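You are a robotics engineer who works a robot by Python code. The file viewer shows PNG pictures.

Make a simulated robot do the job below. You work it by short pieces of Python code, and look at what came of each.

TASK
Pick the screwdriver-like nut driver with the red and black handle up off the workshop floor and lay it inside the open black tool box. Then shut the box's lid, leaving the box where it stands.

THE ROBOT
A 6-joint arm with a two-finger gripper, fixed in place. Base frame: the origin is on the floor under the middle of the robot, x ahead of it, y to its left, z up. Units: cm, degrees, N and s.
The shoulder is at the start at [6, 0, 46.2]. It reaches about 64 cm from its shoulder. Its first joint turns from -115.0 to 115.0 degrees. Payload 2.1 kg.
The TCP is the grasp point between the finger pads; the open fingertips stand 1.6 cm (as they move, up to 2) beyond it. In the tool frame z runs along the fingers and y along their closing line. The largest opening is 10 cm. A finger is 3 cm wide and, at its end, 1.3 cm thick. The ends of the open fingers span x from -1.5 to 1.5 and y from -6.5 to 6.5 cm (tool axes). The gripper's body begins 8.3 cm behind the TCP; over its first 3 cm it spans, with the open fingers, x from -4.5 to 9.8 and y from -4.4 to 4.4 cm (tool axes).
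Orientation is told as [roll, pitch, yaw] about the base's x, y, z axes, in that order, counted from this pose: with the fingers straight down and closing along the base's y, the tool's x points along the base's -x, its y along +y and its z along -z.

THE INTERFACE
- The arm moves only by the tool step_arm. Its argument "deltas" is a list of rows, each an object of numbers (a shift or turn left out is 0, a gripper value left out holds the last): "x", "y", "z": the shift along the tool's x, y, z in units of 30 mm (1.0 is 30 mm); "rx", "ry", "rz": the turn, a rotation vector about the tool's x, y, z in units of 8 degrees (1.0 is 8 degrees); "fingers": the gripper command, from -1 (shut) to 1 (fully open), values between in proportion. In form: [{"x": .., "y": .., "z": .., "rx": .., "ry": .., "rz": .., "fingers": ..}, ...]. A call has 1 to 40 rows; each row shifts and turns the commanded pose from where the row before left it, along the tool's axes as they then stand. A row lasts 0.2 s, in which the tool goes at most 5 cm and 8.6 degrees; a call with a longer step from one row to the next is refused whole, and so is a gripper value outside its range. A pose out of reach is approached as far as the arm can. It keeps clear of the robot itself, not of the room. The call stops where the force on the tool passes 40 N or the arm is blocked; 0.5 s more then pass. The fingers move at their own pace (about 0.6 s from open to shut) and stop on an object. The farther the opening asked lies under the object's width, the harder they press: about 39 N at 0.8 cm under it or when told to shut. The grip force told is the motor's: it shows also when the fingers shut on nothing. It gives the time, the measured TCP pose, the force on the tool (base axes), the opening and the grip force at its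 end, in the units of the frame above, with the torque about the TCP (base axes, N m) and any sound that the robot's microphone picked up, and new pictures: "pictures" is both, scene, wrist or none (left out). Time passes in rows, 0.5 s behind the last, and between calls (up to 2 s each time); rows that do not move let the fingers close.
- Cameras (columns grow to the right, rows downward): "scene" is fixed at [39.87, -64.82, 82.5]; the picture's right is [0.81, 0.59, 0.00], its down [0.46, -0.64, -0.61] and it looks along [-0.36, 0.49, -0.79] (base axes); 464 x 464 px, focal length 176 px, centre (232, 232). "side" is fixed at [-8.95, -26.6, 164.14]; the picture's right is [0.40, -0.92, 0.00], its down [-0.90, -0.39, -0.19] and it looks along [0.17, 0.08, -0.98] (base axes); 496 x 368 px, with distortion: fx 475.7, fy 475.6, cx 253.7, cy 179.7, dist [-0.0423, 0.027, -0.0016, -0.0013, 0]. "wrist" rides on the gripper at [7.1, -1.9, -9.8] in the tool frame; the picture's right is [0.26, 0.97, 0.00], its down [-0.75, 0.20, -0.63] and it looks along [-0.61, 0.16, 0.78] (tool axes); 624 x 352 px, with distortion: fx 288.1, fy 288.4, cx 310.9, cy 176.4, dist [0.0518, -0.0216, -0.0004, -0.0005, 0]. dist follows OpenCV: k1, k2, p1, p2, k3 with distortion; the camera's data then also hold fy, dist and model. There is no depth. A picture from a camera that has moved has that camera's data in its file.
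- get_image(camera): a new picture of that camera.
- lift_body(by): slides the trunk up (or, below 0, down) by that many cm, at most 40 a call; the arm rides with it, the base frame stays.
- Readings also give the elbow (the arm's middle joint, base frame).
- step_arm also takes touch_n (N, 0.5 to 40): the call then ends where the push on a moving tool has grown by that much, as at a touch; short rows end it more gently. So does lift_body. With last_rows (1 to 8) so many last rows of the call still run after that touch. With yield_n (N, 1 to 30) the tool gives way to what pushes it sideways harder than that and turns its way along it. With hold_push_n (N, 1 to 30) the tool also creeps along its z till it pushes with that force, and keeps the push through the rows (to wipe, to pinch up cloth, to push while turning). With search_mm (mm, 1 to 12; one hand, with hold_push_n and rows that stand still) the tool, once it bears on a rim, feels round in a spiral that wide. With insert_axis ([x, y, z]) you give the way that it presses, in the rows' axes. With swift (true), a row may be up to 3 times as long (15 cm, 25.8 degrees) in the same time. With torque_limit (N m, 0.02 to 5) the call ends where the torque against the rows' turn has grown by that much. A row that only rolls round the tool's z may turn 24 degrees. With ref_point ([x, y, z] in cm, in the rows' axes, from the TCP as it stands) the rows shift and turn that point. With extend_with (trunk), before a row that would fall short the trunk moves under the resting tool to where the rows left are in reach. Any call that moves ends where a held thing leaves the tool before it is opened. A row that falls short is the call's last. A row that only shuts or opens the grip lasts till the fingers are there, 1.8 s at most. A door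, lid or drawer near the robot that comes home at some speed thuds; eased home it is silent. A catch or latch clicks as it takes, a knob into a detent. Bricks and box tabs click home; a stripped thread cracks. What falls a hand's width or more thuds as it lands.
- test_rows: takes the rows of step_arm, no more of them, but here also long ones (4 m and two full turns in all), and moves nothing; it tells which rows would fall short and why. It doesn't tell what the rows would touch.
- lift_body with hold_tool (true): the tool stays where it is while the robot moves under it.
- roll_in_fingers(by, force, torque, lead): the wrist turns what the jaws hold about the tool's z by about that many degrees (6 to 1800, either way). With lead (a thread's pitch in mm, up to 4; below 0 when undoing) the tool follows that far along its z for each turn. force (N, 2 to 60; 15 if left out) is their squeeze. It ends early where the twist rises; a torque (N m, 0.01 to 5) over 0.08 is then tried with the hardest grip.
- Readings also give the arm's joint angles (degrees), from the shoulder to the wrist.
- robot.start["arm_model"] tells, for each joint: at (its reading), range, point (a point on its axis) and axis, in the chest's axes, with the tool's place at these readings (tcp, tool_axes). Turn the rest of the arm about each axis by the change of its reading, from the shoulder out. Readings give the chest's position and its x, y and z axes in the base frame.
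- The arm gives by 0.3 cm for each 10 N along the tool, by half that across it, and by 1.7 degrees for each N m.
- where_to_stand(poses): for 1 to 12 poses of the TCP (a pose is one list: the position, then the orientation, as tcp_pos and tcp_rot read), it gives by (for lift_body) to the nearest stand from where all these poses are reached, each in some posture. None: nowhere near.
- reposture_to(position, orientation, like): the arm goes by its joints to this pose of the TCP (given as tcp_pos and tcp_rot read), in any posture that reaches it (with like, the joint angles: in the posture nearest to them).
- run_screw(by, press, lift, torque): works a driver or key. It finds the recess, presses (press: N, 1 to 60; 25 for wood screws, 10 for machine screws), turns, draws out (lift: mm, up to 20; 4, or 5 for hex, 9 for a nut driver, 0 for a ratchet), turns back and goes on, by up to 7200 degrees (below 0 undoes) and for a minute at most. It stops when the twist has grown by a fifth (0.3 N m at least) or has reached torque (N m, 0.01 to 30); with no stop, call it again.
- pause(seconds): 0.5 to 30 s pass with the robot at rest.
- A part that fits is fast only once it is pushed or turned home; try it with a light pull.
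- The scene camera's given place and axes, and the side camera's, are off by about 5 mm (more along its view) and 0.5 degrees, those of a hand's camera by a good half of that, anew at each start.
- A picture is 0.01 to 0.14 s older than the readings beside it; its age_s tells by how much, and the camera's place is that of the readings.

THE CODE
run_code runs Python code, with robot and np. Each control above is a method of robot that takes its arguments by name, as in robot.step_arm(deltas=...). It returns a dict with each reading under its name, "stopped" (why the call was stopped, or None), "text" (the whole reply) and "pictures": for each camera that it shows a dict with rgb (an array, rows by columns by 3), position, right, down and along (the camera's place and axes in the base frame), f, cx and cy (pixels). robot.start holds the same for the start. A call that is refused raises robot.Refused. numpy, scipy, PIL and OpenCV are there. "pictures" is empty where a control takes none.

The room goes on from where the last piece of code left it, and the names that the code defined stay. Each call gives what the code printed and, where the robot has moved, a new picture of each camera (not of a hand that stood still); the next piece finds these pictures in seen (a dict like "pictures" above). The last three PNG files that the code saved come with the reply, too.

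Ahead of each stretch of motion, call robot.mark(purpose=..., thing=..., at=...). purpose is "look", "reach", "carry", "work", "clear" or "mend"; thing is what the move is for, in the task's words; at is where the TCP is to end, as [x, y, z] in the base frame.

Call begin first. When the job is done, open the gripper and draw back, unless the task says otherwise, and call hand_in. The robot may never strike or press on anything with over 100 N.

Request:
begin()

```text
The code runs in /workdir/runs/start0.
t: 0.0
tcp_pos: [20.51, -31.48, 47.8]
tcp_rot: [0.1, 0.0, 0.1]
contact_force: [-0.5, -0.4, 0.0]
moment: [0.0, 0.0, -0.02]
finger_gap: 10.02
grip_force: 0.1
joint angles: [65.3, 39.4, 0.0, 34.1, 0.0, 106.4, -65.3]
elbow: [12.84, -14.78, 61.33]
trunk travel left (down, up): [-9.7, 89.3]
chest position: [-0.05, -0.07, 46.2]
chest axes: [[1.0, -0.0002, 0.0], [0.0002, 1.0, 0.0], [0.0, 0.0, 1.0]]
at 0 s; pictures: scene, wrist, side
```

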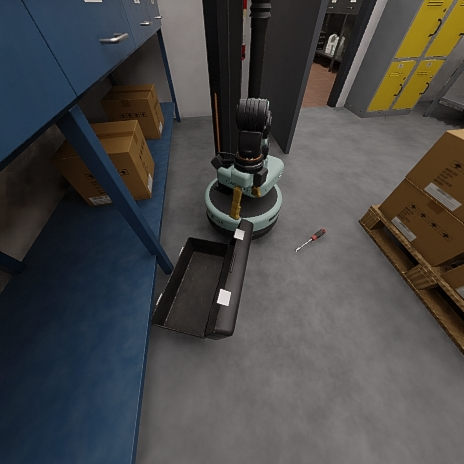

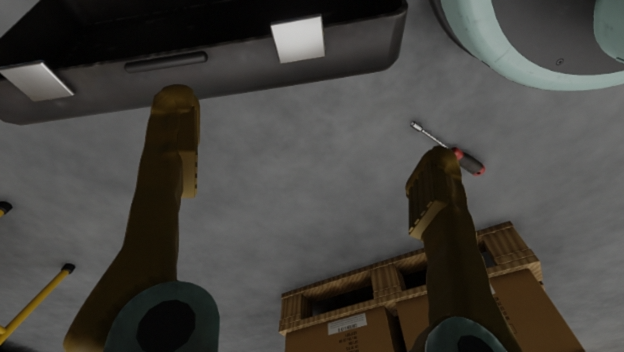

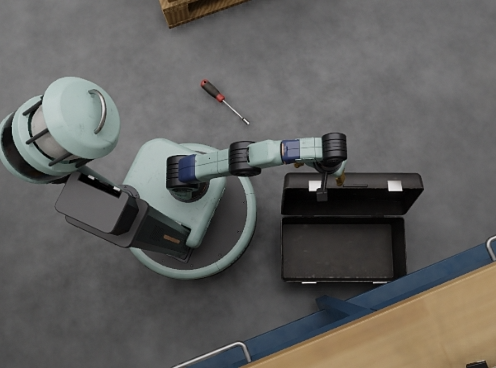

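```python
from PIL import Image
import cv2
s=robot.start
for k,v in s.items():
    if k!='pictures': print(k,v)
for k,p in s['pictures'].items():
    print(k,{a:b for a,b in p.items() if a!='rgb'})
P0=s['pictures']
def crop(p,box,sc,name,gamma=1.0):
    im=p['rgb'].astype(float)/255
    im=(im**gamma*255).astype(np.uint8)
    Image.fromarray(im).crop(box).resize((int((box[2]-box[0])*sc),int((box[3]-box[1])*sc)),Image.BICUBIC).save(name)
crop(P0['side'],(260,120,440,320),6,'a.png',0.6)
crop(P0['scene'],(140,200,340,350),6,'b.png',0.6)
crop(P0['wrist'],(0,0,624,352),2,'c.png',0.6)
```

```text
stopped None
text t: 0.0
tcp_pos: [20.51, -31.48, 47.8]
tcp_rot: [0.1, 0.0, 0.1]
contact_force: [-0.5, -0.4, 0.0]
moment: [0.0, 0.0, -0.02]
finger_gap: 10.02
grip_force: 0.1
joint angles: [65.3, 39.4, 0.0, 34.1, 0.0, 106.4, -65.3]
elbow: [12.84, -14.78, 61.33]
trunk travel left (down, up): [-9.7, 89.3]
chest position: [-0.05, -0.07, 46.2]
chest axes: [[1.0, -0.0002, 0.0], [0.0002, 1.0, 0.0], [0.0, 0.0, 1.0]]
t 0.0
tcp_pos [20.51, -31.48, 47.8]
tcp_rot [0.1, 0.0, 0.1]
contact_force [-0.5, -0.4, 0.0]
moment [0.0, 0.0, -0.02]
finger_gap 10.02
grip_force 0.1
joint angles [65.3, 39.4, 0.0, 34.1, 0.0, 106.4, -65.3]
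elbow [12.84, -14.78, 61.33]
trunk travel left (down, up) [-9.7, 89.3]
chest position [-0.05, -0.07, 46.2]
chest axes [[1.0, -0.0002, 0.0], [0.0002, 1.0, 0.0], [0.0, 0.0, 1.0]]
arm_model {'at': [65.29, 39.43, 0.0, 34.13, -0.01, 106.44, -65.27], 'range': [[-112.0, 112.0], [-18.0, 155.0], [0.0, 0.0], [2.0, 147.0], [-164.0, 164.0], [-115.0, 115.0], [-172.0, 172.0]], 'point': [[6.0, 0.0, -10.0], [6.0, 0.0, 0.0], [7.74, -3.78, 5.06], [12.77, -14.71, 14.97], [15.0, -19.55, 19.67], [20.5, -31.5, 23.55], [20.5, -31.5, 16.55]], 'axis': [[0.0, 0.0, -1.0], [0.9084, 0.4181, 0.0], [0.0, 0.0, 0.0], [0.9084, 0.4181, 0.0], [0.401, -0.8713, 0.283], [0.9084, 0.4181, -0.0001], [-0.0001, -0.0001, -1.0]], 'slides': [False, False, False, False, False, False, False], 'tcp': [20.5, -31.5, 1.55], 'tool_axes': [[-1.0, 0.0002, 0.0001], [0.0002, 1.0, -0.0001], [-0.0001, -0.0001, -1.0]]}
scene {'position': array([ 39.87, -64.82,  82.5 ]), 'right': array([0.8106, 0.5856, 0.    ]), 'down': array([ 0.4641, -0.6425, -0.6098]), 'along': array([-0.3571,  0.4944, -0.7925]), 'f': 175.7, 'cx': 232.0, 'cy': 232.0, 'age_s': 0.066}
wrist {'position': array([ 13.39, -33.37,  57.54]), 'right': array([-2.581e-01,  9.661e-01,  6.000e-04]), 'down': array([0.7505, 0.2002, 0.6298]), 'along': array([ 0.6084,  0.163 , -0.7767]), 'f': 288.1, 'cx': 310.9, 'cy': 176.4, 'fy': 288.4, 'dist': array([ 0.0518, -0.0216, -0.0004, -0.0005,  0.    ]), 'model': 'radial', 'age_s': 0.046}
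side {'position': array([ -8.95, -26.6 , 164.14]), 'right': array([ 0.4014, -0.9159,  0.    ]), 'down': array([-0.899 , -0.394 , -0.1911]), 'along': array([ 0.175 ,  0.0767, -0.9816]), 'f': 475.7, 'cx': 253.7, 'cy': 179.7, 'fy': 475.6, 'dist': array([-0.0423,  0.027 , -0.0016, -0.0013,  0.    ]), 'model': 'radial', 'age_s': 0.088}
at 0 s; pictures: a.png, b.png, c.png
```

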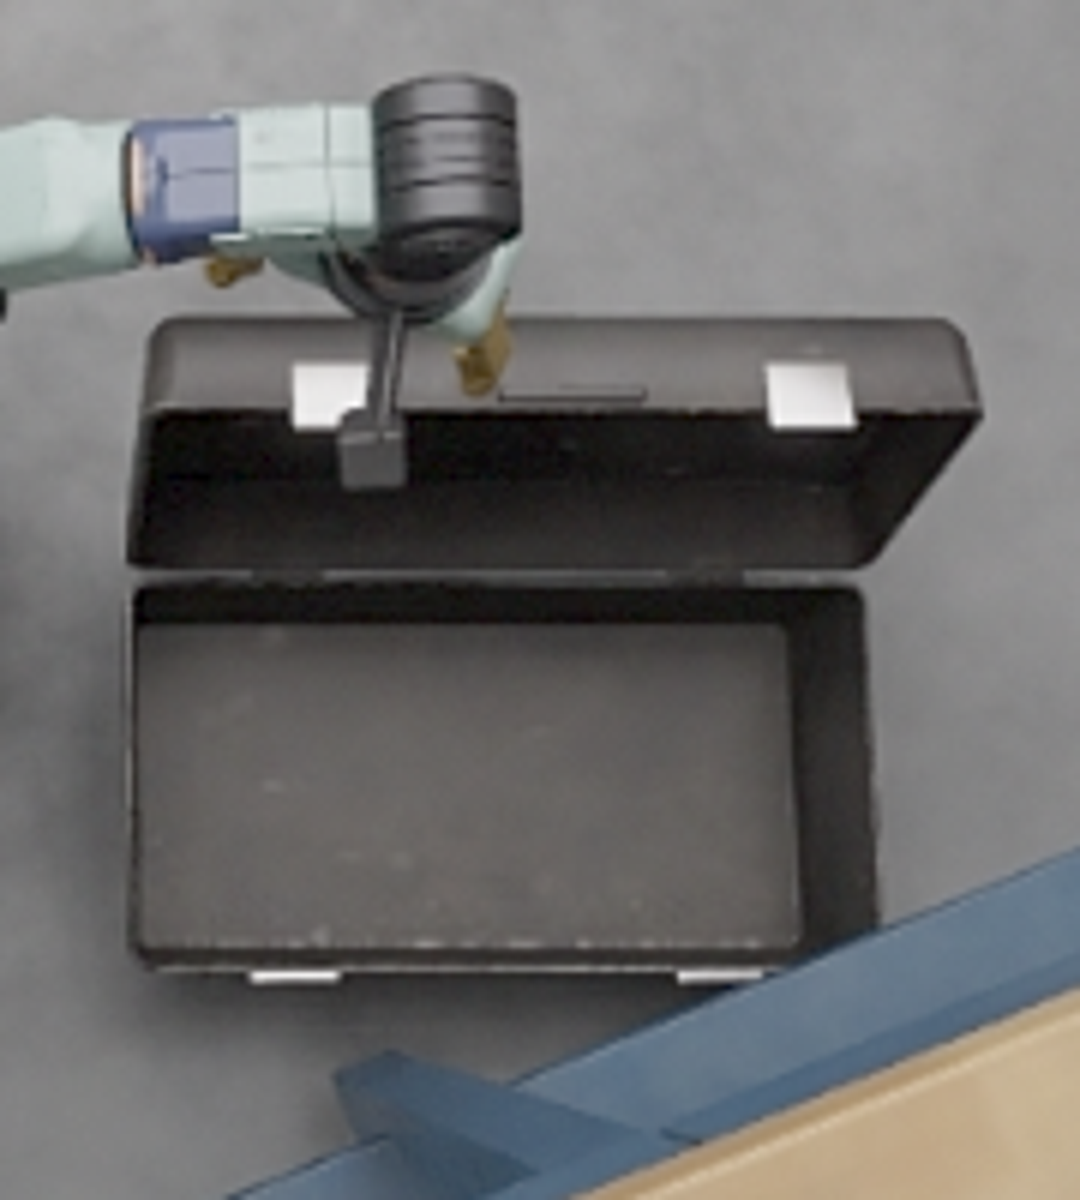

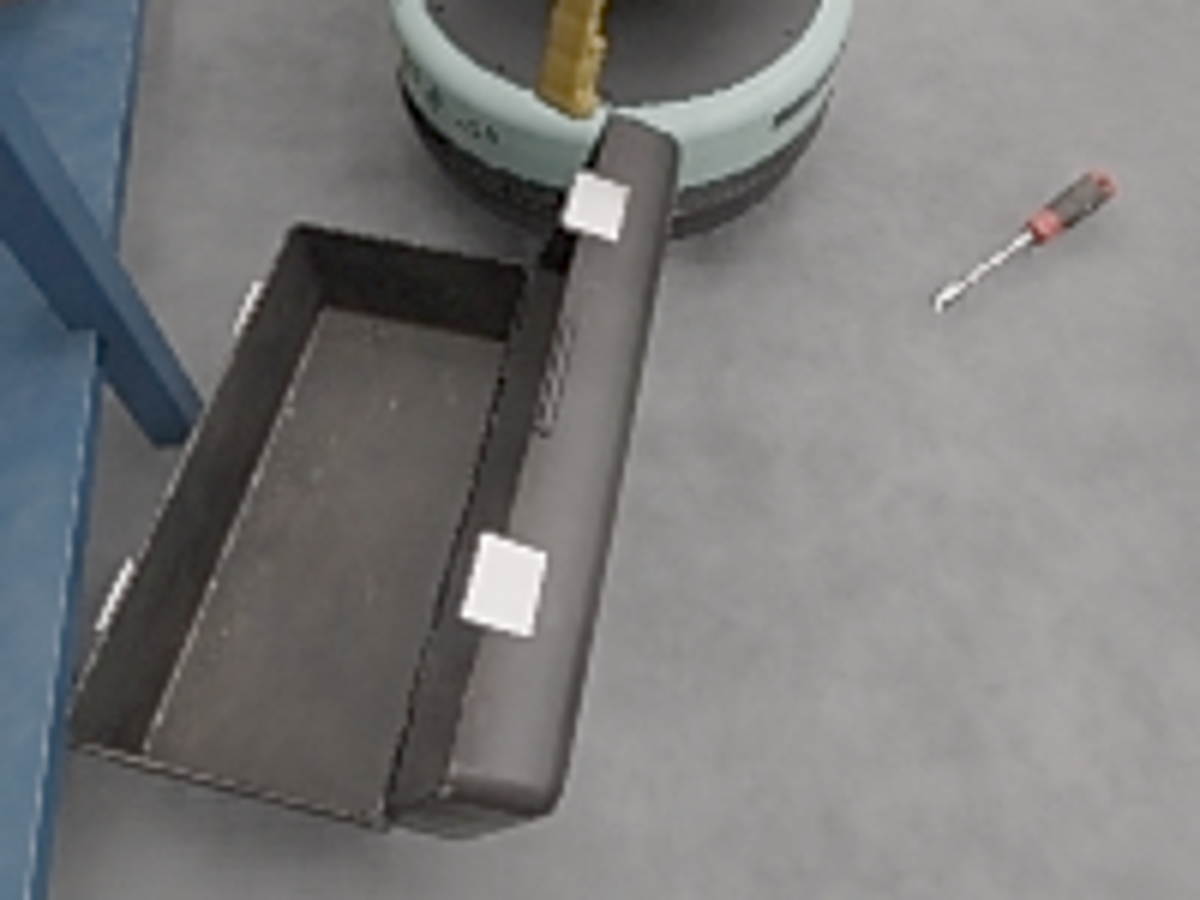

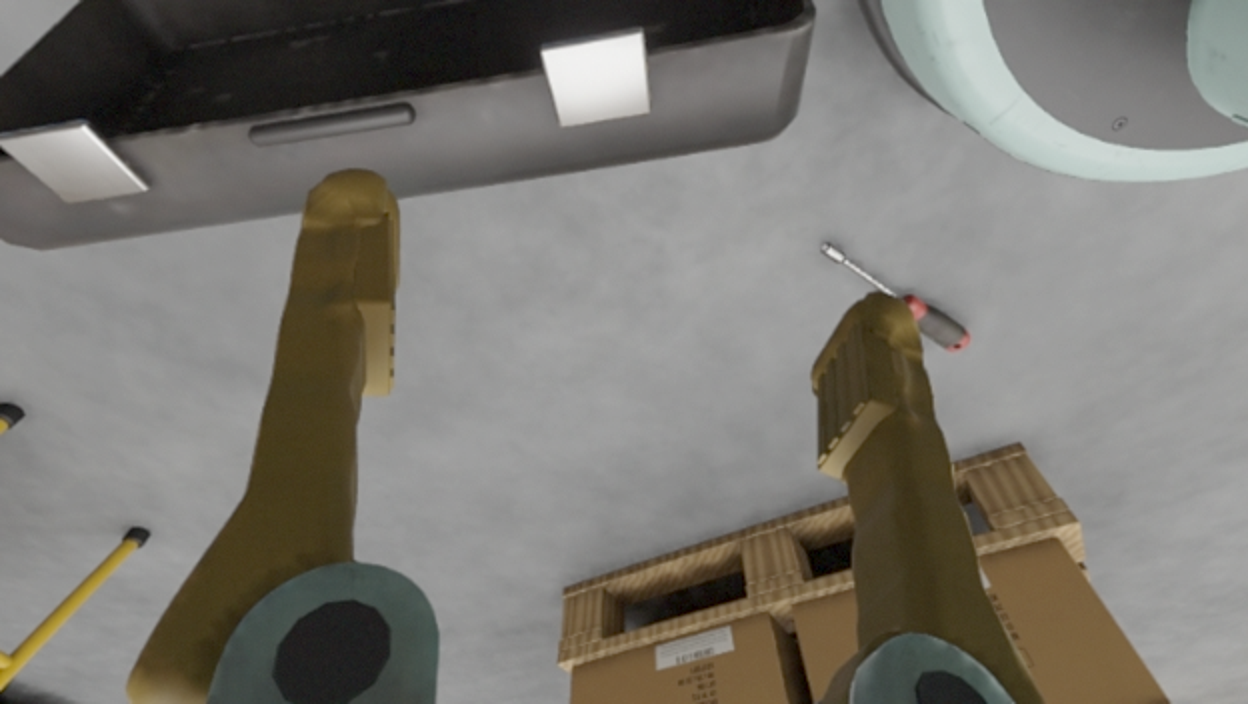

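```python
from scipy.spatial.transform import Rotation as Rot, Slerp
np.set_printoptions(precision=2,suppress=True,linewidth=160)
def KD(p):
    K=np.array([[p['f'],0,p['cx']],[0,p.get('fy',p['f']),p['cy']],[0,0,1.]])
    return K,np.array(p.get('dist',np.zeros(5)),float)
def CR(p): return np.array([p['right'],p['down'],p['along']],float)
def ray(p,uv):
    K,D=KD(p)
    n=cv2.undistortPoints(np.array([[uv]],float),K,D)[0,0]
    d=CR(p).T@np.array([n[0],n[1],1.]); return np.array(p['position'],float),d/np.linalg.norm(d)
def onz(p,uv,z):
    o,d=ray(p,uv); return o+d*(z-o[2])/d[2]
def proj(p,X):
    K,D=KD(p); X=np.atleast_2d(X)
    c=(X-p['position'])@CR(p).T
    return cv2.projectPoints(c.astype(float),np.zeros(3),np.zeros(3),K,D)[0][:,0]
def tri(obs):
    A=np.zeros((3,3));b=np.zeros(3)
    for p,uv in obs:
        o,d=ray(p,uv);M=np.eye(3)-np.outer(d,d);A+=M;b+=M@o
    X=np.linalg.solve(A,b)
    return X,[np.round(proj(p,X)[0]-uv,1) for p,uv in obs]
S=lambda x,y:(P0['side'],(260+x/6,120+y/6))
C=lambda x,y:(P0['scene'],(140+x/6,200+y/6))
W=lambda x,y:(P0['wrist'],(x/2,y/2))
pts={
'latch1 tip near':[S(293,428),C(582,172),W(642,29)],
'latch1 base near':[S(293,365),C(630,184),W(649,113)],
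'latch1 base far':[S(367,365),C(617,241),W(561,126)],
'latch1 tip far':[C(563,227),W(541,49)],
'latch2 base near':[S(766,364),C(547,547),W(148,189)],
'latch2 base far':[S(845,364),C(530,636),W(66,202)],
'latch2 tip near':[S(775,428),C(482,533),W(85,121)],
'latch2 tip far':[S(857,428),C(461,620)],
'rim front near':[S(132,968),C(292,224)],
'rim back far':[S(864,586),C(388,828)],
'floor front far':[S(800,948),C(146,750)],
'floor front near':[S(140,945),C(324,308)],
'lid rim far':[S(982,412),C(443,790)],
'lid rim near':[S(143,410),C(610,112),W(815,10)],
'catch1':[S(295,977),C(247,308)],
'catch2':[S(720,977),C(115,595)],
'grip near':[S(500,395),C(567,318),W(414,112)],
'grip far':[S(645,395),C(543,436),W(250,135)],
}
for k,o in pts.items(): print(k,*tri(o))
crop(P0['side'],(190,70,260,135),14,'a.png',0.8)
crop(P0['scene'],(285,220,335,260),20,'b.png',0.8)
crop(P0['wrist'],(400,110,500,185),10,'c.png',0.8)
```

```text
latch1 tip near [ 17.7  -31.55  32.54] [array([-0.9, -0.5]), array([-0.8,  0. ]), array([-1.9,  2.9])]
latch1 base near [ 20.54 -30.43  32.32] [array([-0.8, -0.5]), array([-0.7,  0. ]), array([-1.9,  1.6])]
latch1 base far [ 22.11 -33.83  31.6 ] [array([-0.3, -0.2]), array([-0.2,  0. ]), array([-0.7,  0.1])]
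latch1 tip far [ 19.23 -35.1   32.12] [array([ 0.1, -0. ]), array([-0.2, -0.3])]
latch2 base near [ 29.54 -51.07  32.32] [array([-0.4, -0.2]), array([-0.3,  0.2]), array([-0.6,  0.2])]
latch2 base far [ 31.2  -54.7   32.18] [array([ 0.2, -0.4]), array([-0.4, -0.2]), array([ 1. , -0.3])]
latch2 tip near [ 26.72 -52.47  32.78] [array([-0.3, -0.2]), array([-0.3,  0.1]), array([-0.3,  0.3])]
latch2 tip far [ 28.36 -56.1   32.57] [array([-0.2, -0.3]), array([-0.3,  0.1])]
rim front near [ -7.95 -35.85  11.17] [array([-0.2, -0.3]), array([-0.2,  0. ])]
rim back far [ 26.9  -64.24   9.97] [array([-0.9, -1.2]), array([-1.3,  0.5])]
floor front far [  8.32 -70.52   0.02] [array([-1.1, -1. ]), array([-1.1,  0.6])]
floor front near [ -6.49 -36.41  -0.11] [array([-0.3, -0.4]), array([-0.3,  0.1])]
lid rim far [ 31.84 -61.71  31.15] [array([-0.1, -0. ]), array([-0.1,  0. ])]
lid rim near [ 15.71 -24.97  30.88] [array([-0.6,  0.7]), array([-0.1, -0.2]), array([-3. ,  4.2])]
catch1 [ -4.96 -43.87  11.32] [array([-0.2, -0.3]), array([-0.3,  0.1])]
catch2 [  3.94 -64.49  11.15] [array([-0.3, -0.2]), array([-0.3,  0.1])]
grip near [ 23.04 -40.02  32.11] [array([-0.7,  0.1]), array([0.2, 0.1]), array([-2.5, -0.1])]
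grip far [ 25.93 -46.48  32.03] [array([-0.1, -0.1]), array([-0.3,  0. ]), array([0.6, 0.7])]
at 0 s; pictures: a.png, b.png, c.png
```

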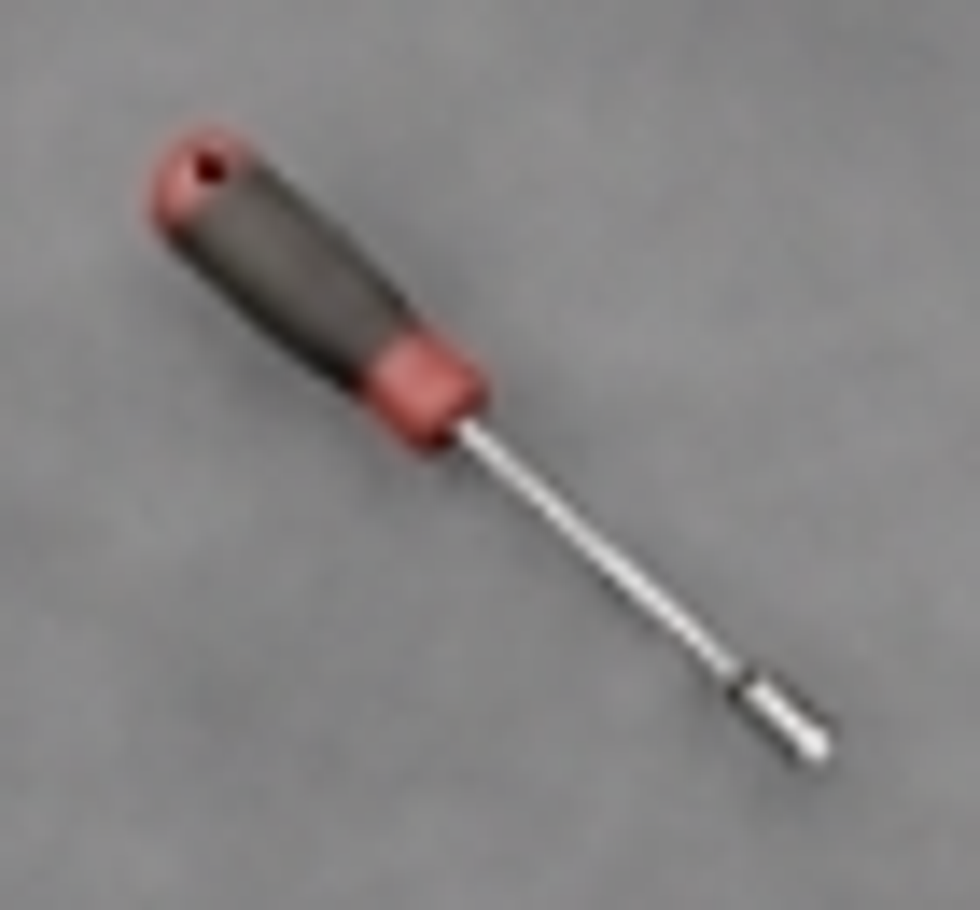

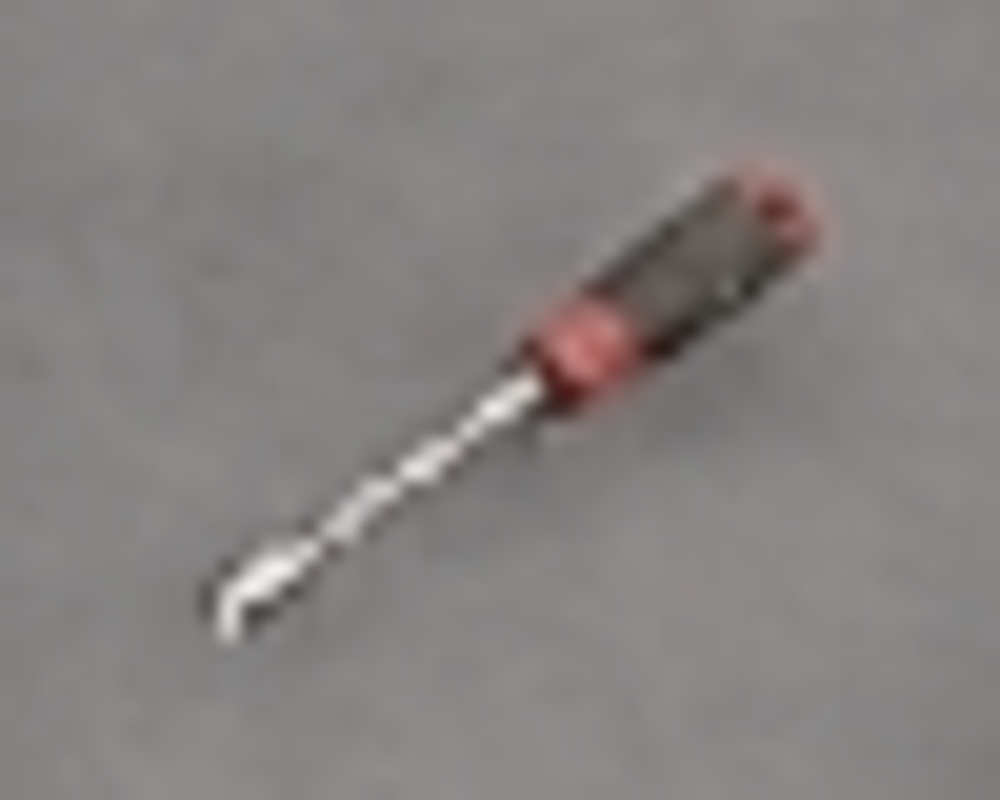

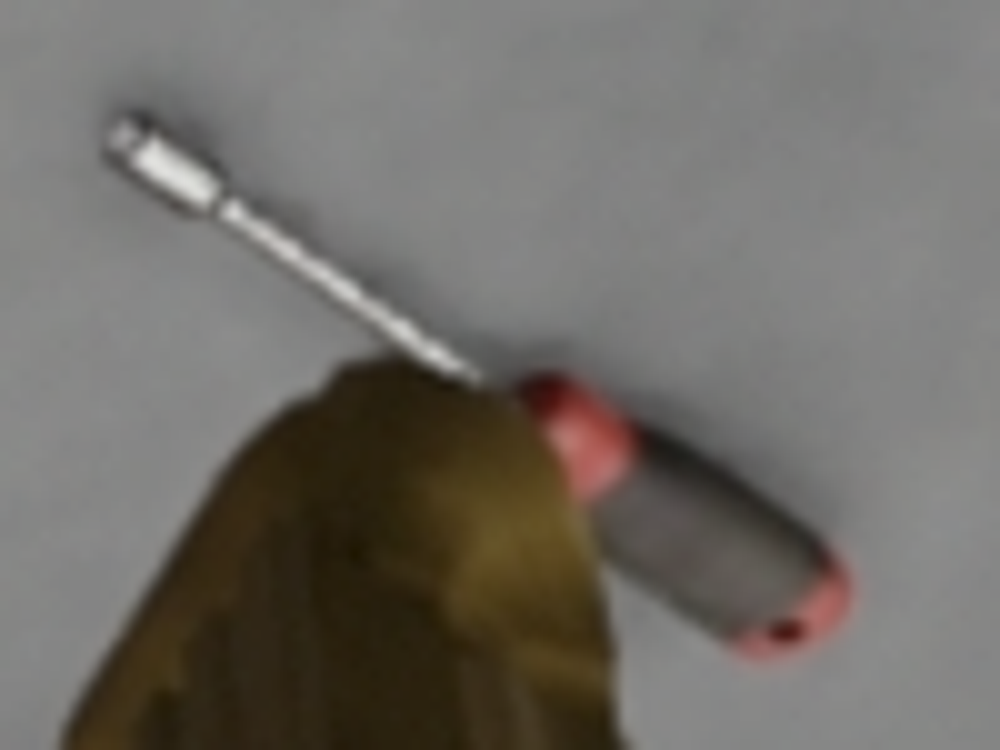

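```python
S2=lambda x,y:(P0['side'],(190+x/14,70+y/14))
C2=lambda x,y:(P0['scene'],(285+x/20,220+y/20))
W2=lambda x,y:(P0['wrist'],(400+x/10,110+y/10))
d={'tip':[S2(828,756),C2(218,615),W2(118,133)],
'collar':[S2(460,425),C2(542,380),W2(530,408)],
'hole':[S2(210,167),C2(775,208),W2(786,632)],
'butt':[S2(172,148),C2(800,190),W2(820,630)],
'mid':[S2(290,275),C2(695,270),W2(705,530)]}
for k,o in d.items():
    print(k,*tri(o),[onz(p,uv,1.5 if k!='tip' else .7) for p,uv in o])
print('width',np.linalg.norm(onz(*S2(245,318),1.5)-onz(*S2(335,225),1.5)))
# bench
print('leg foot',tri([S(335,1075),C(205,410)]),tri([S(388,1052),C(182,445)]))
print(onz(*C(205,410),0),onz(*C(182,445),0),onz(*C(155,445),0),onz(*S(335,1075),0),onz(*S(388,1052),0))
crop(P0['side'],(0,0,496,368),2.5,'a.png',0.7)
crop(P0['scene'],(0,0,464,464),2.5,'b.png',0.7)
```

```text
tip [38.29 -3.79  0.25] [array([-0.8, -0.3]), array([-0.8, -0. ]), array([-1.4,  1.4])] [array([38.15, -4.18,  0.7 ]), array([38.65, -3.89,  0.7 ]), array([37.71, -3.89,  0.7 ])]
collar [42.46  8.56  0.72] [array([-1.1, -0.3]), array([-1. , -0.1]), array([-2.3,  1.9])] [array([42.25,  7.96,  1.5 ]), array([42.94,  8.15,  1.5 ]), array([41.46,  8.2 ,  1.5 ])]
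hole [45.75 16.92  2.4 ] [array([-0.9, -0.2]), array([-0.9, -0. ]), array([-1.7,  1.6])] [array([46.08, 16.82,  1.5 ]), array([46.25, 18.15,  1.5 ]), array([45.74, 17.83,  1.5 ])]
butt [46.   18.27  1.89] [array([-1.1, -0.3]), array([-1.3,  0.1]), array([-1.7,  2.4])] [array([46.16, 17.95,  1.5 ]), array([46.62, 19.25,  1.5 ]), array([45.48, 18.58,  1.5 ])]
mid [44.41 14.27  1.21] [array([-1.2, -0.8]), array([-1.5, -0. ]), array([-2.2,  2.3])] [array([44.22, 13.68,  1.5 ]), array([45.12, 14.52,  1.5 ]), array([43.52, 14.11,  1.5 ])]
width 3.4203737104802374
leg foot (array([ -8.73, -49.48,  -1.88]), [array([-0.4, -0.5]), array([-0.4,  0.1])]) (array([ -6.75, -52.33,  -0.65]), [array([1.3, 1.5]), array([ 1.3, -0.5])])
[ -7.54 -49.66   0.  ] [ -6.72 -52.99   0.  ] [ -8.55 -54.3    0.  ] [ -8.83 -49.39   0.  ] [ -6.47 -51.65   0.  ]
at 0 s; pictures: a.png, b.png
```

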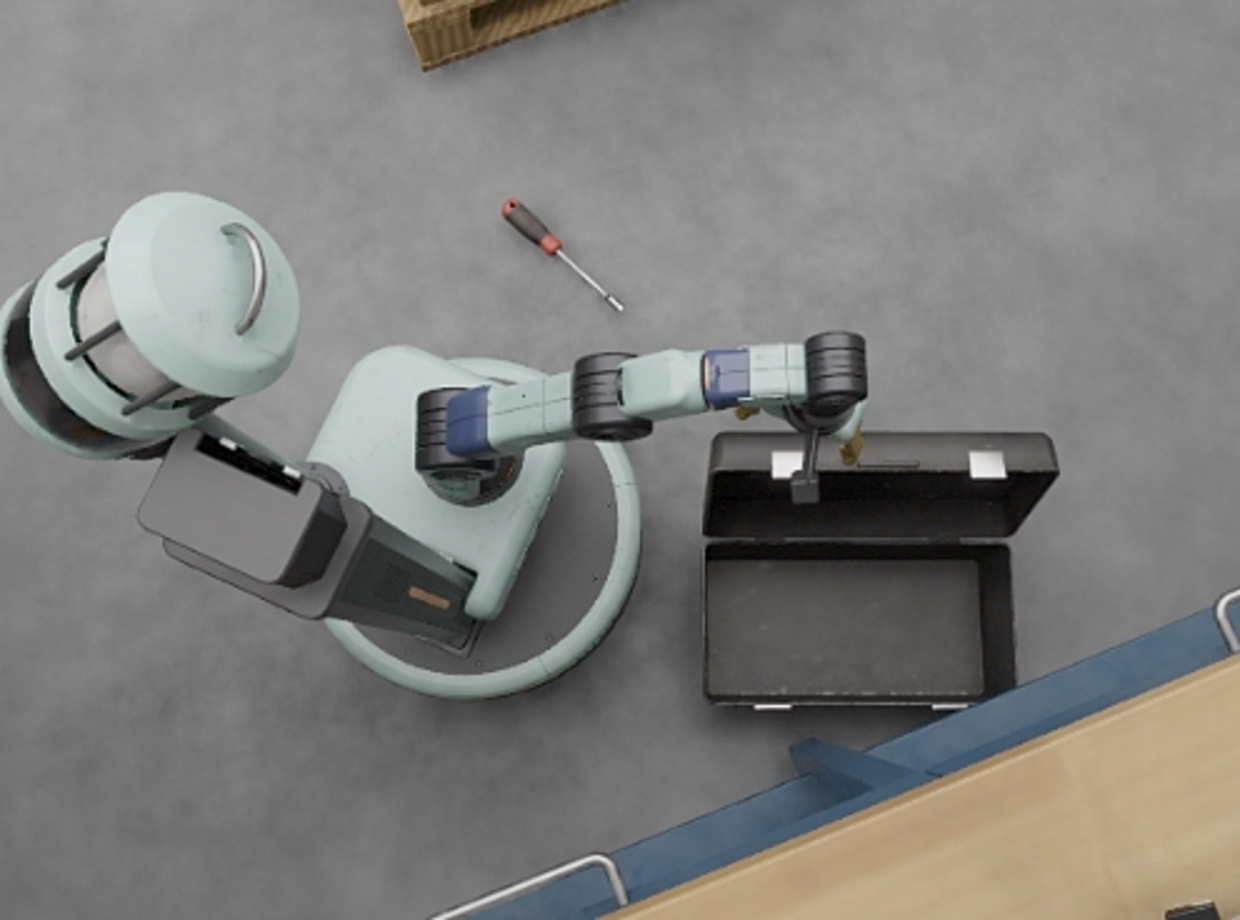

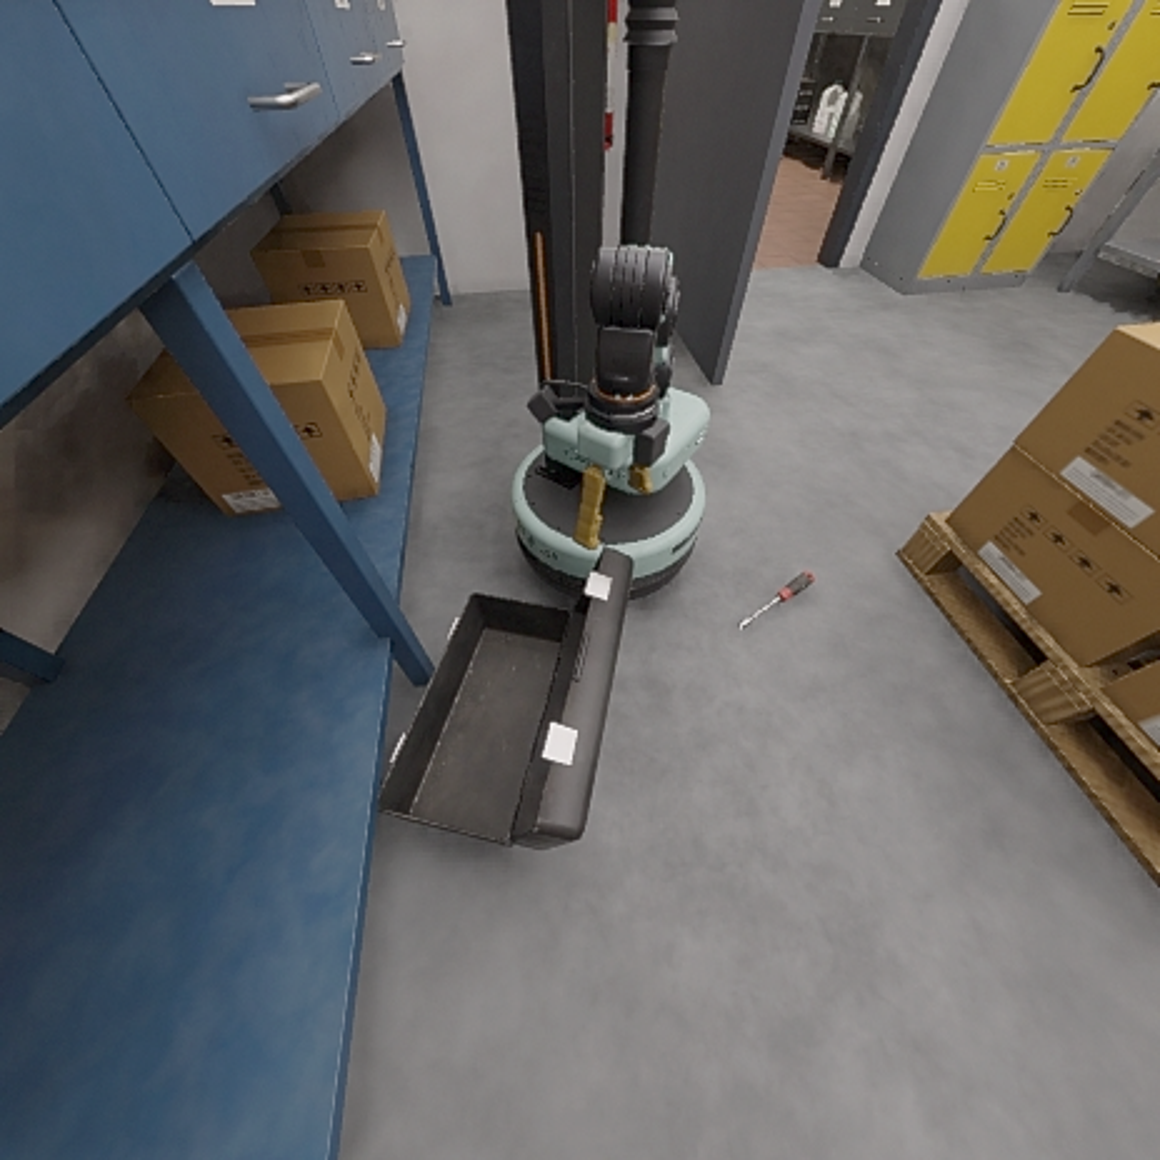

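```python
from scipy.interpolate import CubicSpline, PchipInterpolator
from scipy.spatial.transform import RotationSpline
R0=np.diag([-1.,1,-1]); Z=np.array([0,0,1.])
def rpy2R(r): return Rot.from_euler('xyz',r,degrees=True).as_matrix()@R0
def R2rpy(R): return Rot.from_matrix(R@R0).as_euler('xyz',degrees=True)
def hd(a): a=np.radians(a); return np.array([np.cos(a),np.sin(a),0])
def lean(az,th):
    a=hd(az);t=np.radians(th)
    z=a*np.sin(t)-Z*np.cos(t); x=-a*np.cos(t)-Z*np.sin(t)
    return np.column_stack([x,np.cross(z,x),z])
last=robot.start
def cur(): return np.array(last['tcp_pos'],float),rpy2R(last['tcp_rot'])
def to_rows(poses,start=None,fing=None):
    p,R=start or cur(); rows=[]
    for i,(q,Q) in enumerate(poses):
        d=R.T@(q-p)/3; w=Rot.from_matrix(R.T@Q).as_rotvec(degrees=True)/8
        r=dict(x=float(d[0]),y=float(d[1]),z=float(d[2]),rx=float(w[0]),ry=float(w[1]),rz=float(w[2]))
        if fing is not None and fing[i] is not None: r['fingers']=float(fing[i])
        rows.append(r);p,R=q,Q
    return rows
def path(keys,vmax=4.0,wmax=7.5,ramp=3,ramp_out=None):
    # smooth path through key poses, eased at both ends
    P=np.array([k[0] for k in keys]);Rs=Rot.from_matrix([k[1] for k in keys])
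    seg=[max(np.linalg.norm(P[i+1]-P[i])/vmax,np.degrees((Rs[i].inv()*Rs[i+1]).magnitude())/wmax,1e-3) for i in range(len(P)-1)]
    t=np.r_[0,np.cumsum(seg)]
    f=PchipInterpolator(t,P); g=RotationSpline(t,Rs) if len(P)>2 else Slerp(t,Rs)
    tt=np.linspace(0,t[-1],600);pp=f(tt);rr=g(tt)
    c=np.r_[0,np.cumsum(np.maximum(np.linalg.norm(np.diff(pp,axis=0),axis=1)/vmax,np.degrees((rr[:-1].inv()*rr[1:]).magnitude())/wmax))]
    ro=ramp if ramp_out is None else ramp_out
    n=1
    while True:
        i=np.arange(n);v=np.minimum(1,np.minimum((i+1)/(ramp+1),(n-i)/(ro+1)))
        if v.sum()>=c[-1]:break
        n+=1
    ts=np.clip(np.interp(np.cumsum(v)/v.sum()*c[-1],c,tt),0,t[-1])
    return [(f(x),g(x).as_matrix()) for x in ts]
def go(rows,**k):
    global last
    last=robot.step_arm(deltas=rows,**k); print(last['text']); return last
BC=np.array([9.4,-50.,0]);U=hd(-66.6);V=hd(23.4)
def B(u,v,z): return BC+u*U+v*V+z*Z
def toB(p): p=np.asarray(p)-BC; return np.stack([p@U,p@V,p@Z],-1)
for k,o in pts.items(): print(k,toB(tri(o)[0]))
print('lid top edge',toB(tri([S(950,320),C(552,805)])[0]),toB(tri([S(165,318),C(675,138),W(780,135)])[0]))
G=np.array([43.7,12.3,2.5]);RG=lean(70.8,30)
pl=lambda p,R:[float(x) for x in list(p)+list(R2rpy(R))]
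print(robot.where_to_stand(poses=[pl(G,RG)])['text'])
for u,v,az,th in [(0,0,-66.6,30),(0,0,-75,30),(0,0,-75,33),(1,0,-75,33),(-1,0,-75,28),(1,1,-75,35)]:
    print(u,v,az,th,robot.where_to_stand(poses=[pl(B(u,v,2.8),lean(az,th))])['text'])
```

```text
latch1 tip near [-13.63  14.95  32.54]
latch1 base near [-13.54  18.    32.32]
latch1 base far [-9.79 18.09 31.6 ]
latch1 tip far [-9.77 14.94 32.12]
latch2 base near [ 8.98 18.06 32.32]
latch2 base far [12.97 18.14 32.18]
latch2 tip near [ 9.14 14.92 32.78]
latch2 tip far [13.13 14.97 32.57]
rim front near [-19.88 -10.3   11.17]
rim back far [20.02 10.41  9.97]
floor front far [18.4  -9.13  0.02]
floor front near [-18.79  -9.19  -0.11]
lid rim far [19.66 15.95 31.15]
lid rim near [-20.47  15.73  30.88]
catch1 [-11.33 -10.74  11.32]
catch2 [ 11.13 -10.76  11.15]
grip near [-3.74 16.48 32.11]
grip far [ 3.33 16.57 32.03]
lid top edge [18.97 20.66 29.63] [-19.33  20.32  30.68]
by: None
0 0 -66.6 30 by: None
0 0 -75 30 by: None
0 0 -75 33 by: None
1 0 -75 33 by: None
-1 0 -75 28 by: None
1 1 -75 35 by: None
at 0 s; pictures: scene, wrist, side
```

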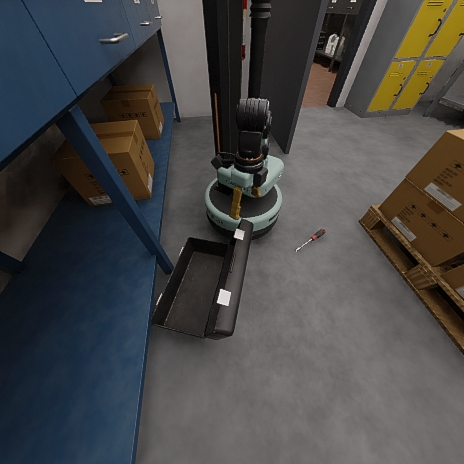

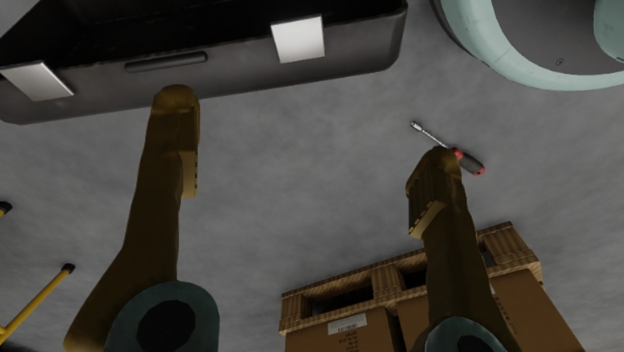

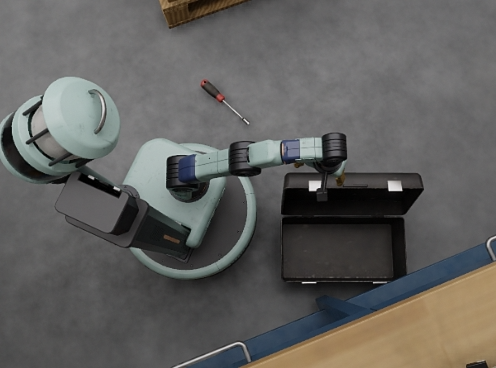

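```python
from scipy.optimize import least_squares
AM=robot.start['arm_model']
def fk(q,h=46.2,allp=False):
    R=np.eye(3);t=np.zeros(3);ps=[]
    for i in range(7):
        ax=np.array(AM['axis'][i]);p=np.array(AM['point'][i])
        ps.append(R@p+t)
        if np.linalg.norm(ax)<.5: continue
        Ri=Rot.from_rotvec(ax/np.linalg.norm(ax)*np.radians(q[i]-AM['at'][i])).as_matrix()
        t=R@(p-Ri@p)+t;R=R@Ri
    o=np.array([0,0,h])
    out=(R@np.array(AM['tcp'])+t+o,R@np.array(AM['tool_axes']).T)
    return out+(np.array(ps)+o,) if allp else out
rg=np.array(AM['range']);idx=[0,1,3,4,5,6]
def ik(p,R,h,q0=None):
    if q0 is None:
        az=np.degrees(np.arctan2(p[1],p[0]-6)); q0=np.array([-az,80,0,60,0,45,np.clip(az-R2rpy(R)[2],-170,170)])
    def f(x):
        q=np.zeros(7);q[idx]=x;a,b=fk(q,h)
        return np.r_[a-p,20*Rot.from_matrix(b@R.T).as_rotvec()]
    r=least_squares(f,np.clip(np.array(q0,float)[idx],rg[idx,0]+.01,rg[idx,1]-.01),bounds=(rg[idx,0],rg[idx,1]))
    q=np.zeros(7);q[idx]=r.x;return q,np.linalg.norm(r.fun)
print(pl(G,RG),ik(G,RG,36.5))
print(robot.test_rows(deltas=to_rows([(G+Z*25,RG),(G+Z*15,RG),(G+Z*10,RG),(G+Z*5,RG),(G,RG)]))['text'])
for dz in [0,1,2,3,5,8]:
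    print(dz,robot.where_to_stand(poses=[pl(G+Z*dz,RG)])['text'],robot.where_to_stand(poses=[pl(G+Z*dz,lean(70.8,0))])['text'],robot.where_to_stand(poses=[pl(G+Z*dz,lean(70.8,15))])['text'])
```

```text
[43.7, 12.3, 2.5, -6.3611093629270335e-15, -29.999999999999993, 70.8] (array([  -3.2 ,   78.47,    0.  ,   73.46,   62.63,   31.37, -123.31]), np.float64(4.3423866218843247e-14))
every row is in reach
0 by: None by: None by: None
1 by: None by: None by: None
2 by: None by: None by: None
3 by: None by: None by: None
5 by: 0.0 by: None by: None
8 by: 0.0 by: None by: 0.0
at 0 s; pictures: scene, wrist, side
```

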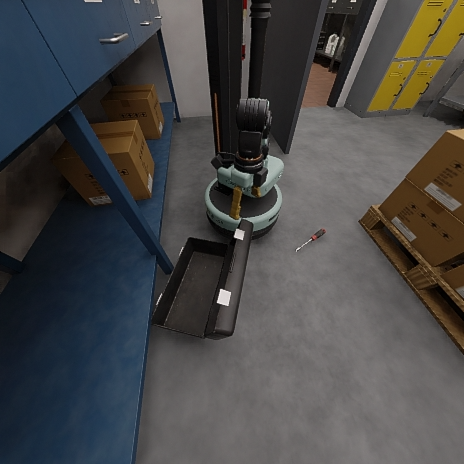

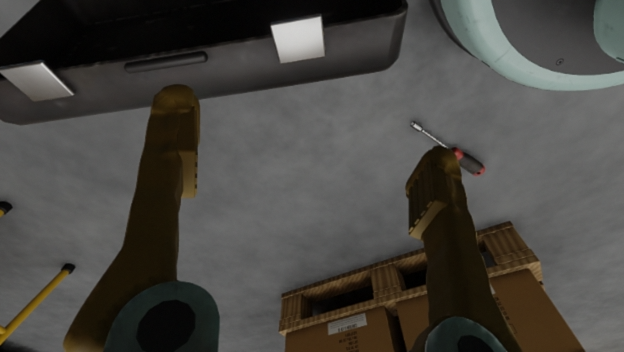

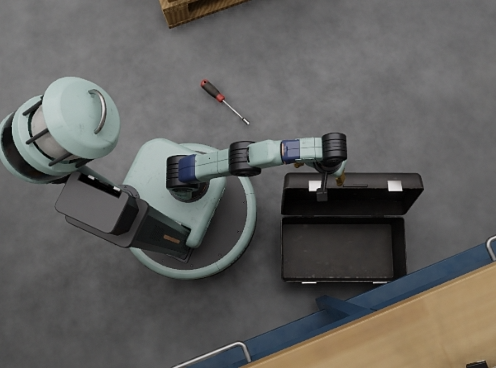

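```python
for u,v,az,th in [(0,0,-66.6,30),(0,0,-75,30),(0,0,-75,33),(1,0,-75,33),(-1,0,-75,28),(1,1,-75,35),(-.5,1,-76,32)]:
    R=lean(az,th);p=B(u,v,2.8)
    print(u,v,az,th,ik(p,R,36.5),np.linalg.norm(p-22*R[:,2]-[6,0,36.5]))
    print('   ',robot.test_rows(deltas=to_rows([(p+Z*35,R),(p+Z*15,R),(p+Z*5,R),(p,R)]))['text'])
crop(P0['scene'],(195,90,295,230),8,'a.png',0.6)
```

```text
0 0 -66.6 30 (array([ 91.39, 102.38,   0.  ,  16.28,  21.15,  35.43, -39.26]), np.float64(0.07023557243282771)) 42.5190637337721
    would fall short: row 3, 4 (row 3: the arm is stretched; short by 4.6 cm and 0.0 degrees; no clear posture reaches the last pose from here; with extend_with the robot looks for a place from which the rows are in reach)
0 0 -75 30 (array([ 89.21,  94.86,   0.  ,  32.36,  17.2 ,  24.51, -28.09]), np.float64(7.525656370065904e-14)) 42.014633852704115
    would fall short: row 3, 4 (row 3: the arm is stretched; short by 2.4 cm and 0.0 degrees; no clear posture reaches the last pose from here; with extend_with the robot looks for a place from which the rows are in reach)
0 0 -75 33 (array([ 89.57,  91.33,   0.  ,  42.32,  29.4 ,  16.2 , -40.71]), np.float64(6.146542979308257e-12)) 41.34251107455514
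    would fall short: row 3, 4 (row 3: the arm is stretched; short by 0.9 cm and 0.0 degrees; no clear posture reaches the last pose from here; with extend_with the robot looks for a place from which the rows are in reach)
1 0 -75 33 (array([ 89.  ,  97.63,   0.  ,  28.22,  19.58,  23.14, -29.91]), np.float64(2.6594541847315665e-11)) 42.201566934268925
    would fall short: row 3, 4 (row 3: the arm is stretched; short by 3.2 cm and 0.0 degrees; no clear posture reaches the last pose from here; with extend_with the robot looks for a place from which the rows are in reach)
-1 0 -75 28 (array([ 89.53,  91.53,   0.  ,  38.59,  17.11,  23.59, -28.64]), np.float64(4.3342552894478465e-14)) 41.63114712942743
    would fall short: row 3, 4 (row 3: the arm is stretched; short by 1.1 cm and 0.0 degrees; no clear posture reaches the last pose from here; with extend_with the robot looks for a place from which the rows are in reach)
1 1 -75 35 (array([ 87.85,  92.49,   0.  ,  41.12,  31.59,  14.09, -41.39]), np.float64(1.987133860124662e-14)) 41.4397628456508
    would fall short: row 3, 4 (row 3: the arm is stretched; short by 1.2 cm and 0.0 degrees; no clear posture reaches the last pose from here; with extend_with the robot looks for a place from which the rows are in reach)
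-0.5 1 -76 32 (array([ 88.05,  88.24,   0.  ,  48.83,  29.16,  13.12, -38.77]), np.float64(8.499390272106011e-12)) 40.733782001147375
    would fall short: row 4 (row 4: the arm is stretched; short by 4.9 cm and 0.0 degrees; no clear posture reaches the last pose from here; with extend_with the robot looks for a place from which the rows are in reach)
at 0 s; pictures: scene, wrist, side, a.png
```

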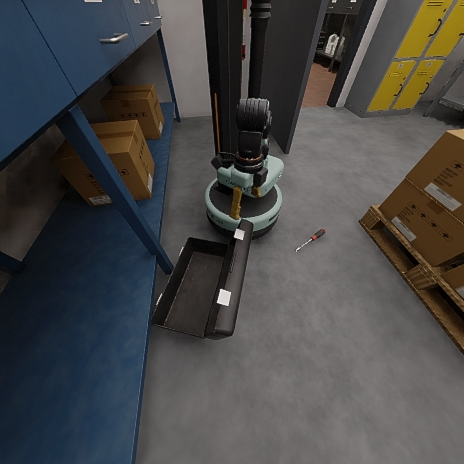

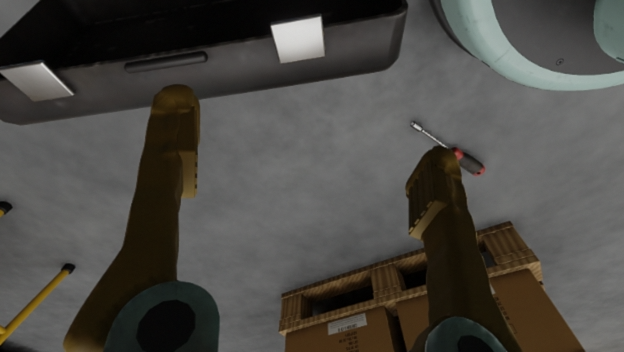

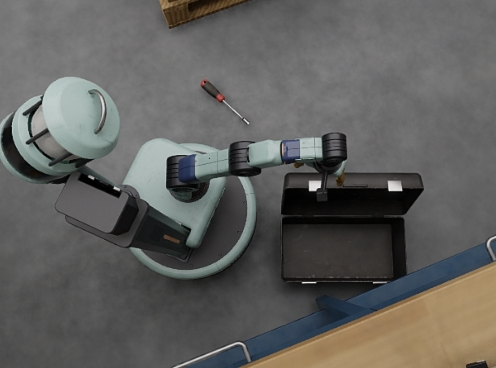

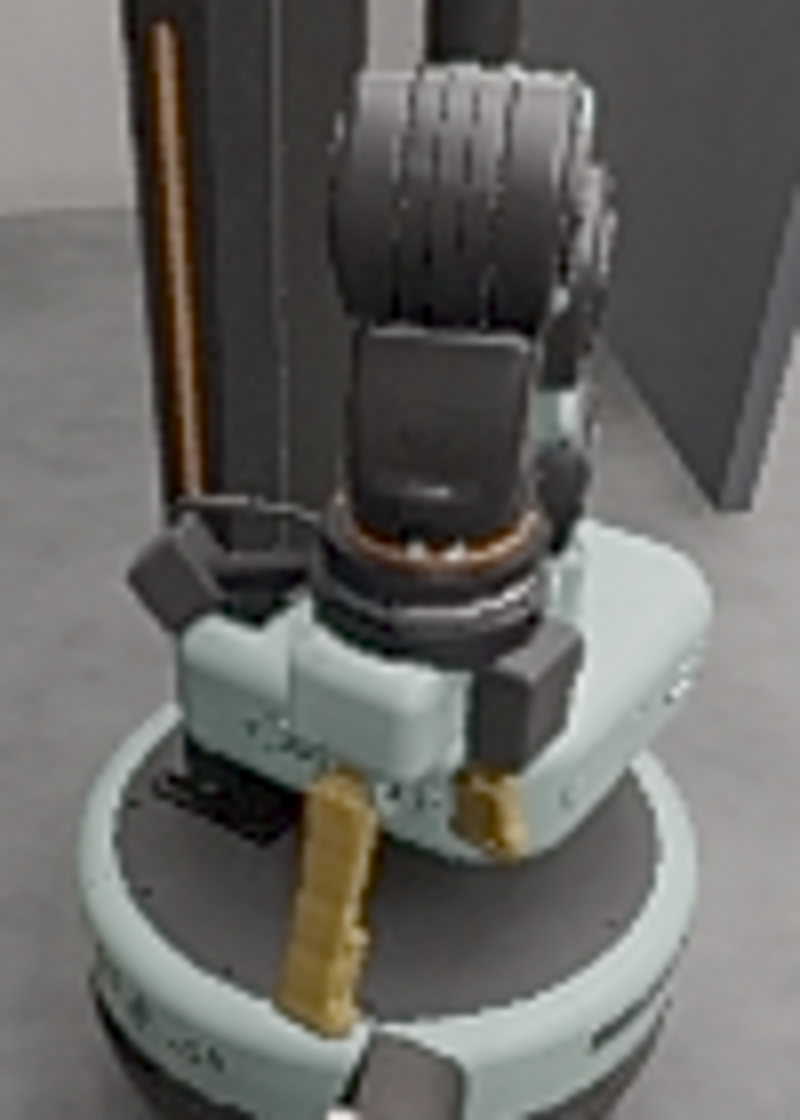

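```python
RG=lean(70.8,30)
P1=G-6*RG[:,2]+Z*12.2
keys=[cur(),(np.array([35,-20,41.]),lean(30,12)),(P1,RG)]
ps=path(keys,vmax=4.5,wmax=8)
q=np.array(last['joint angles'])
for p,R in ps:
    q,e=ik(p,R,46.2,q);print(p,toB(p),q,round(e,2))
n=len(ps)
rows=to_rows(ps,fing=[None]*(n-6)+[0.5]*6)
t=robot.test_rows(deltas=rows)['text'];print(t)
if t.startswith('every'):
    robot.mark(purpose='reach',thing='nut driver',at=G.tolist())
    go(rows)
    if not last['stopped']:
        last=robot.lift_body(by=-9.6);print(last['text'])
```

```text
[ 21.44 -30.96  47.52] [-12.69  18.61  47.52] [ 63.92  38.06   0.    37.37   0.68 104.54 -65.38] 0.0
[ 23.29 -29.91  46.95] [-12.93  20.73  46.95] [ 61.17  35.67   0.    43.48   1.91 100.51 -65.55] 0.0
[ 26.01 -28.26  46.03] [-13.35  23.87  46.03] [ 57.06  33.42   0.    50.26   3.71  95.37 -66.15] 0.0
[ 29.46 -25.9   44.65] [-14.15  27.98  44.65] [ 51.69  31.69   0.    57.47   6.12  88.94 -67.67] 0.0
[ 32.56 -23.23  43.02] [-15.37  31.89  43.02] [ 46.55  30.5    0.    64.47   8.71  82.18 -70.27] 0.0
[ 34.95 -20.1   41.06] [-17.29  35.32  41.06] [ 41.82  28.97   0.    73.06  11.73  74.48 -74.4 ] 0.0
[ 36.63 -16.68  38.85] [-19.76  38.23  38.85] [ 37.33  27.95   0.    81.69  15.2   66.83 -79.26] 0.0
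[ 38.13 -13.24  36.54] [-22.32  40.97  36.54] [ 32.68  28.74   0.    87.83  18.94  60.22 -83.74] 0.0
[39.43 -9.78 34.14] [-24.99  43.53  34.14] [ 27.94  30.94   0.    92.13  23.12  54.33 -88.25] 0.0
[40.51 -6.3  31.66] [-27.75  45.91  31.66] [ 23.16  34.3    0.    94.87  27.9   49.06 -93.11] 0.0
[41.39 -2.8  29.12] [-30.61  48.1   29.12] [ 18.37  38.63   0.    96.2   33.42  44.44 -98.57] 0.0
[42.04  0.7  26.53] [-33.57  50.09  26.53] [  13.58   43.76    0.     96.19   39.69   40.57 -104.71] 0.0
[42.47  4.21 23.9 ] [-36.62  51.88  23.9 ] [   8.79   49.55    0.     94.86   46.54   37.53 -111.41] 0.0
[42.65  6.84 21.9 ] [-38.96  53.09  21.9 ] [   5.2    54.25    0.     92.98   51.85   35.83 -116.61] 0.0
[42.71  8.59 20.57] [-40.55  53.84  20.57] [   2.81   57.54    0.     91.29   55.35   34.96 -120.02] 0.0
[42.71  9.47 19.9 ] [-41.35  54.19  19.9 ] [   1.61   59.22    0.     90.31   57.06   34.61 -121.68] 0.0
every row is in reach
t: 3.7
tcp_pos: [42.57, 9.27, 19.54]
tcp_rot: [0.1, -29.7, 70.7]
contact_force: [0.6, 0.4, -0.2]
moment: [0.01, 0.0, 0.01]
finger_gap: 7.46
grip_force: 0.0
joint angles: [1.7, 59.9, 0.0, 89.8, 56.8, 34.4, -121.6]
elbow: [26.43, -0.6, 54.62]
joints allow a turn about the tool's z of: [290.0, -50.0]
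trunk travel left (down, up): [-9.7, 89.3]
chest position: [-0.05, -0.07, 46.2]
chest axes: [[1.0, 0.0, 0.0], [0.0, 1.0, -0.0002], [0.0, 0.0002, 1.0]]
t: 5.5
tcp_pos: [42.72, 9.38, 10.02]
tcp_rot: [0.1, -29.7, 70.6]
contact_force: [-0.5, -0.7, -0.5]
moment: [0.02, 0.05, -0.02]
finger_gap: 7.46
grip_force: 0.1
joint angles: [1.8, 59.8, 0.0, 89.9, 56.9, 34.5, -121.6]
elbow: [26.6, -0.59, 44.89]
trunk travel left (down, up): [-0.1, 98.9]
chest position: [0.07, 0.0, 36.78]
chest axes: [[1.0, 0.0, -0.0001], [0.0, 1.0, -0.0001], [0.0001, 0.0001, 1.0]]
at 5 s; pictures: scene, wrist, side
```

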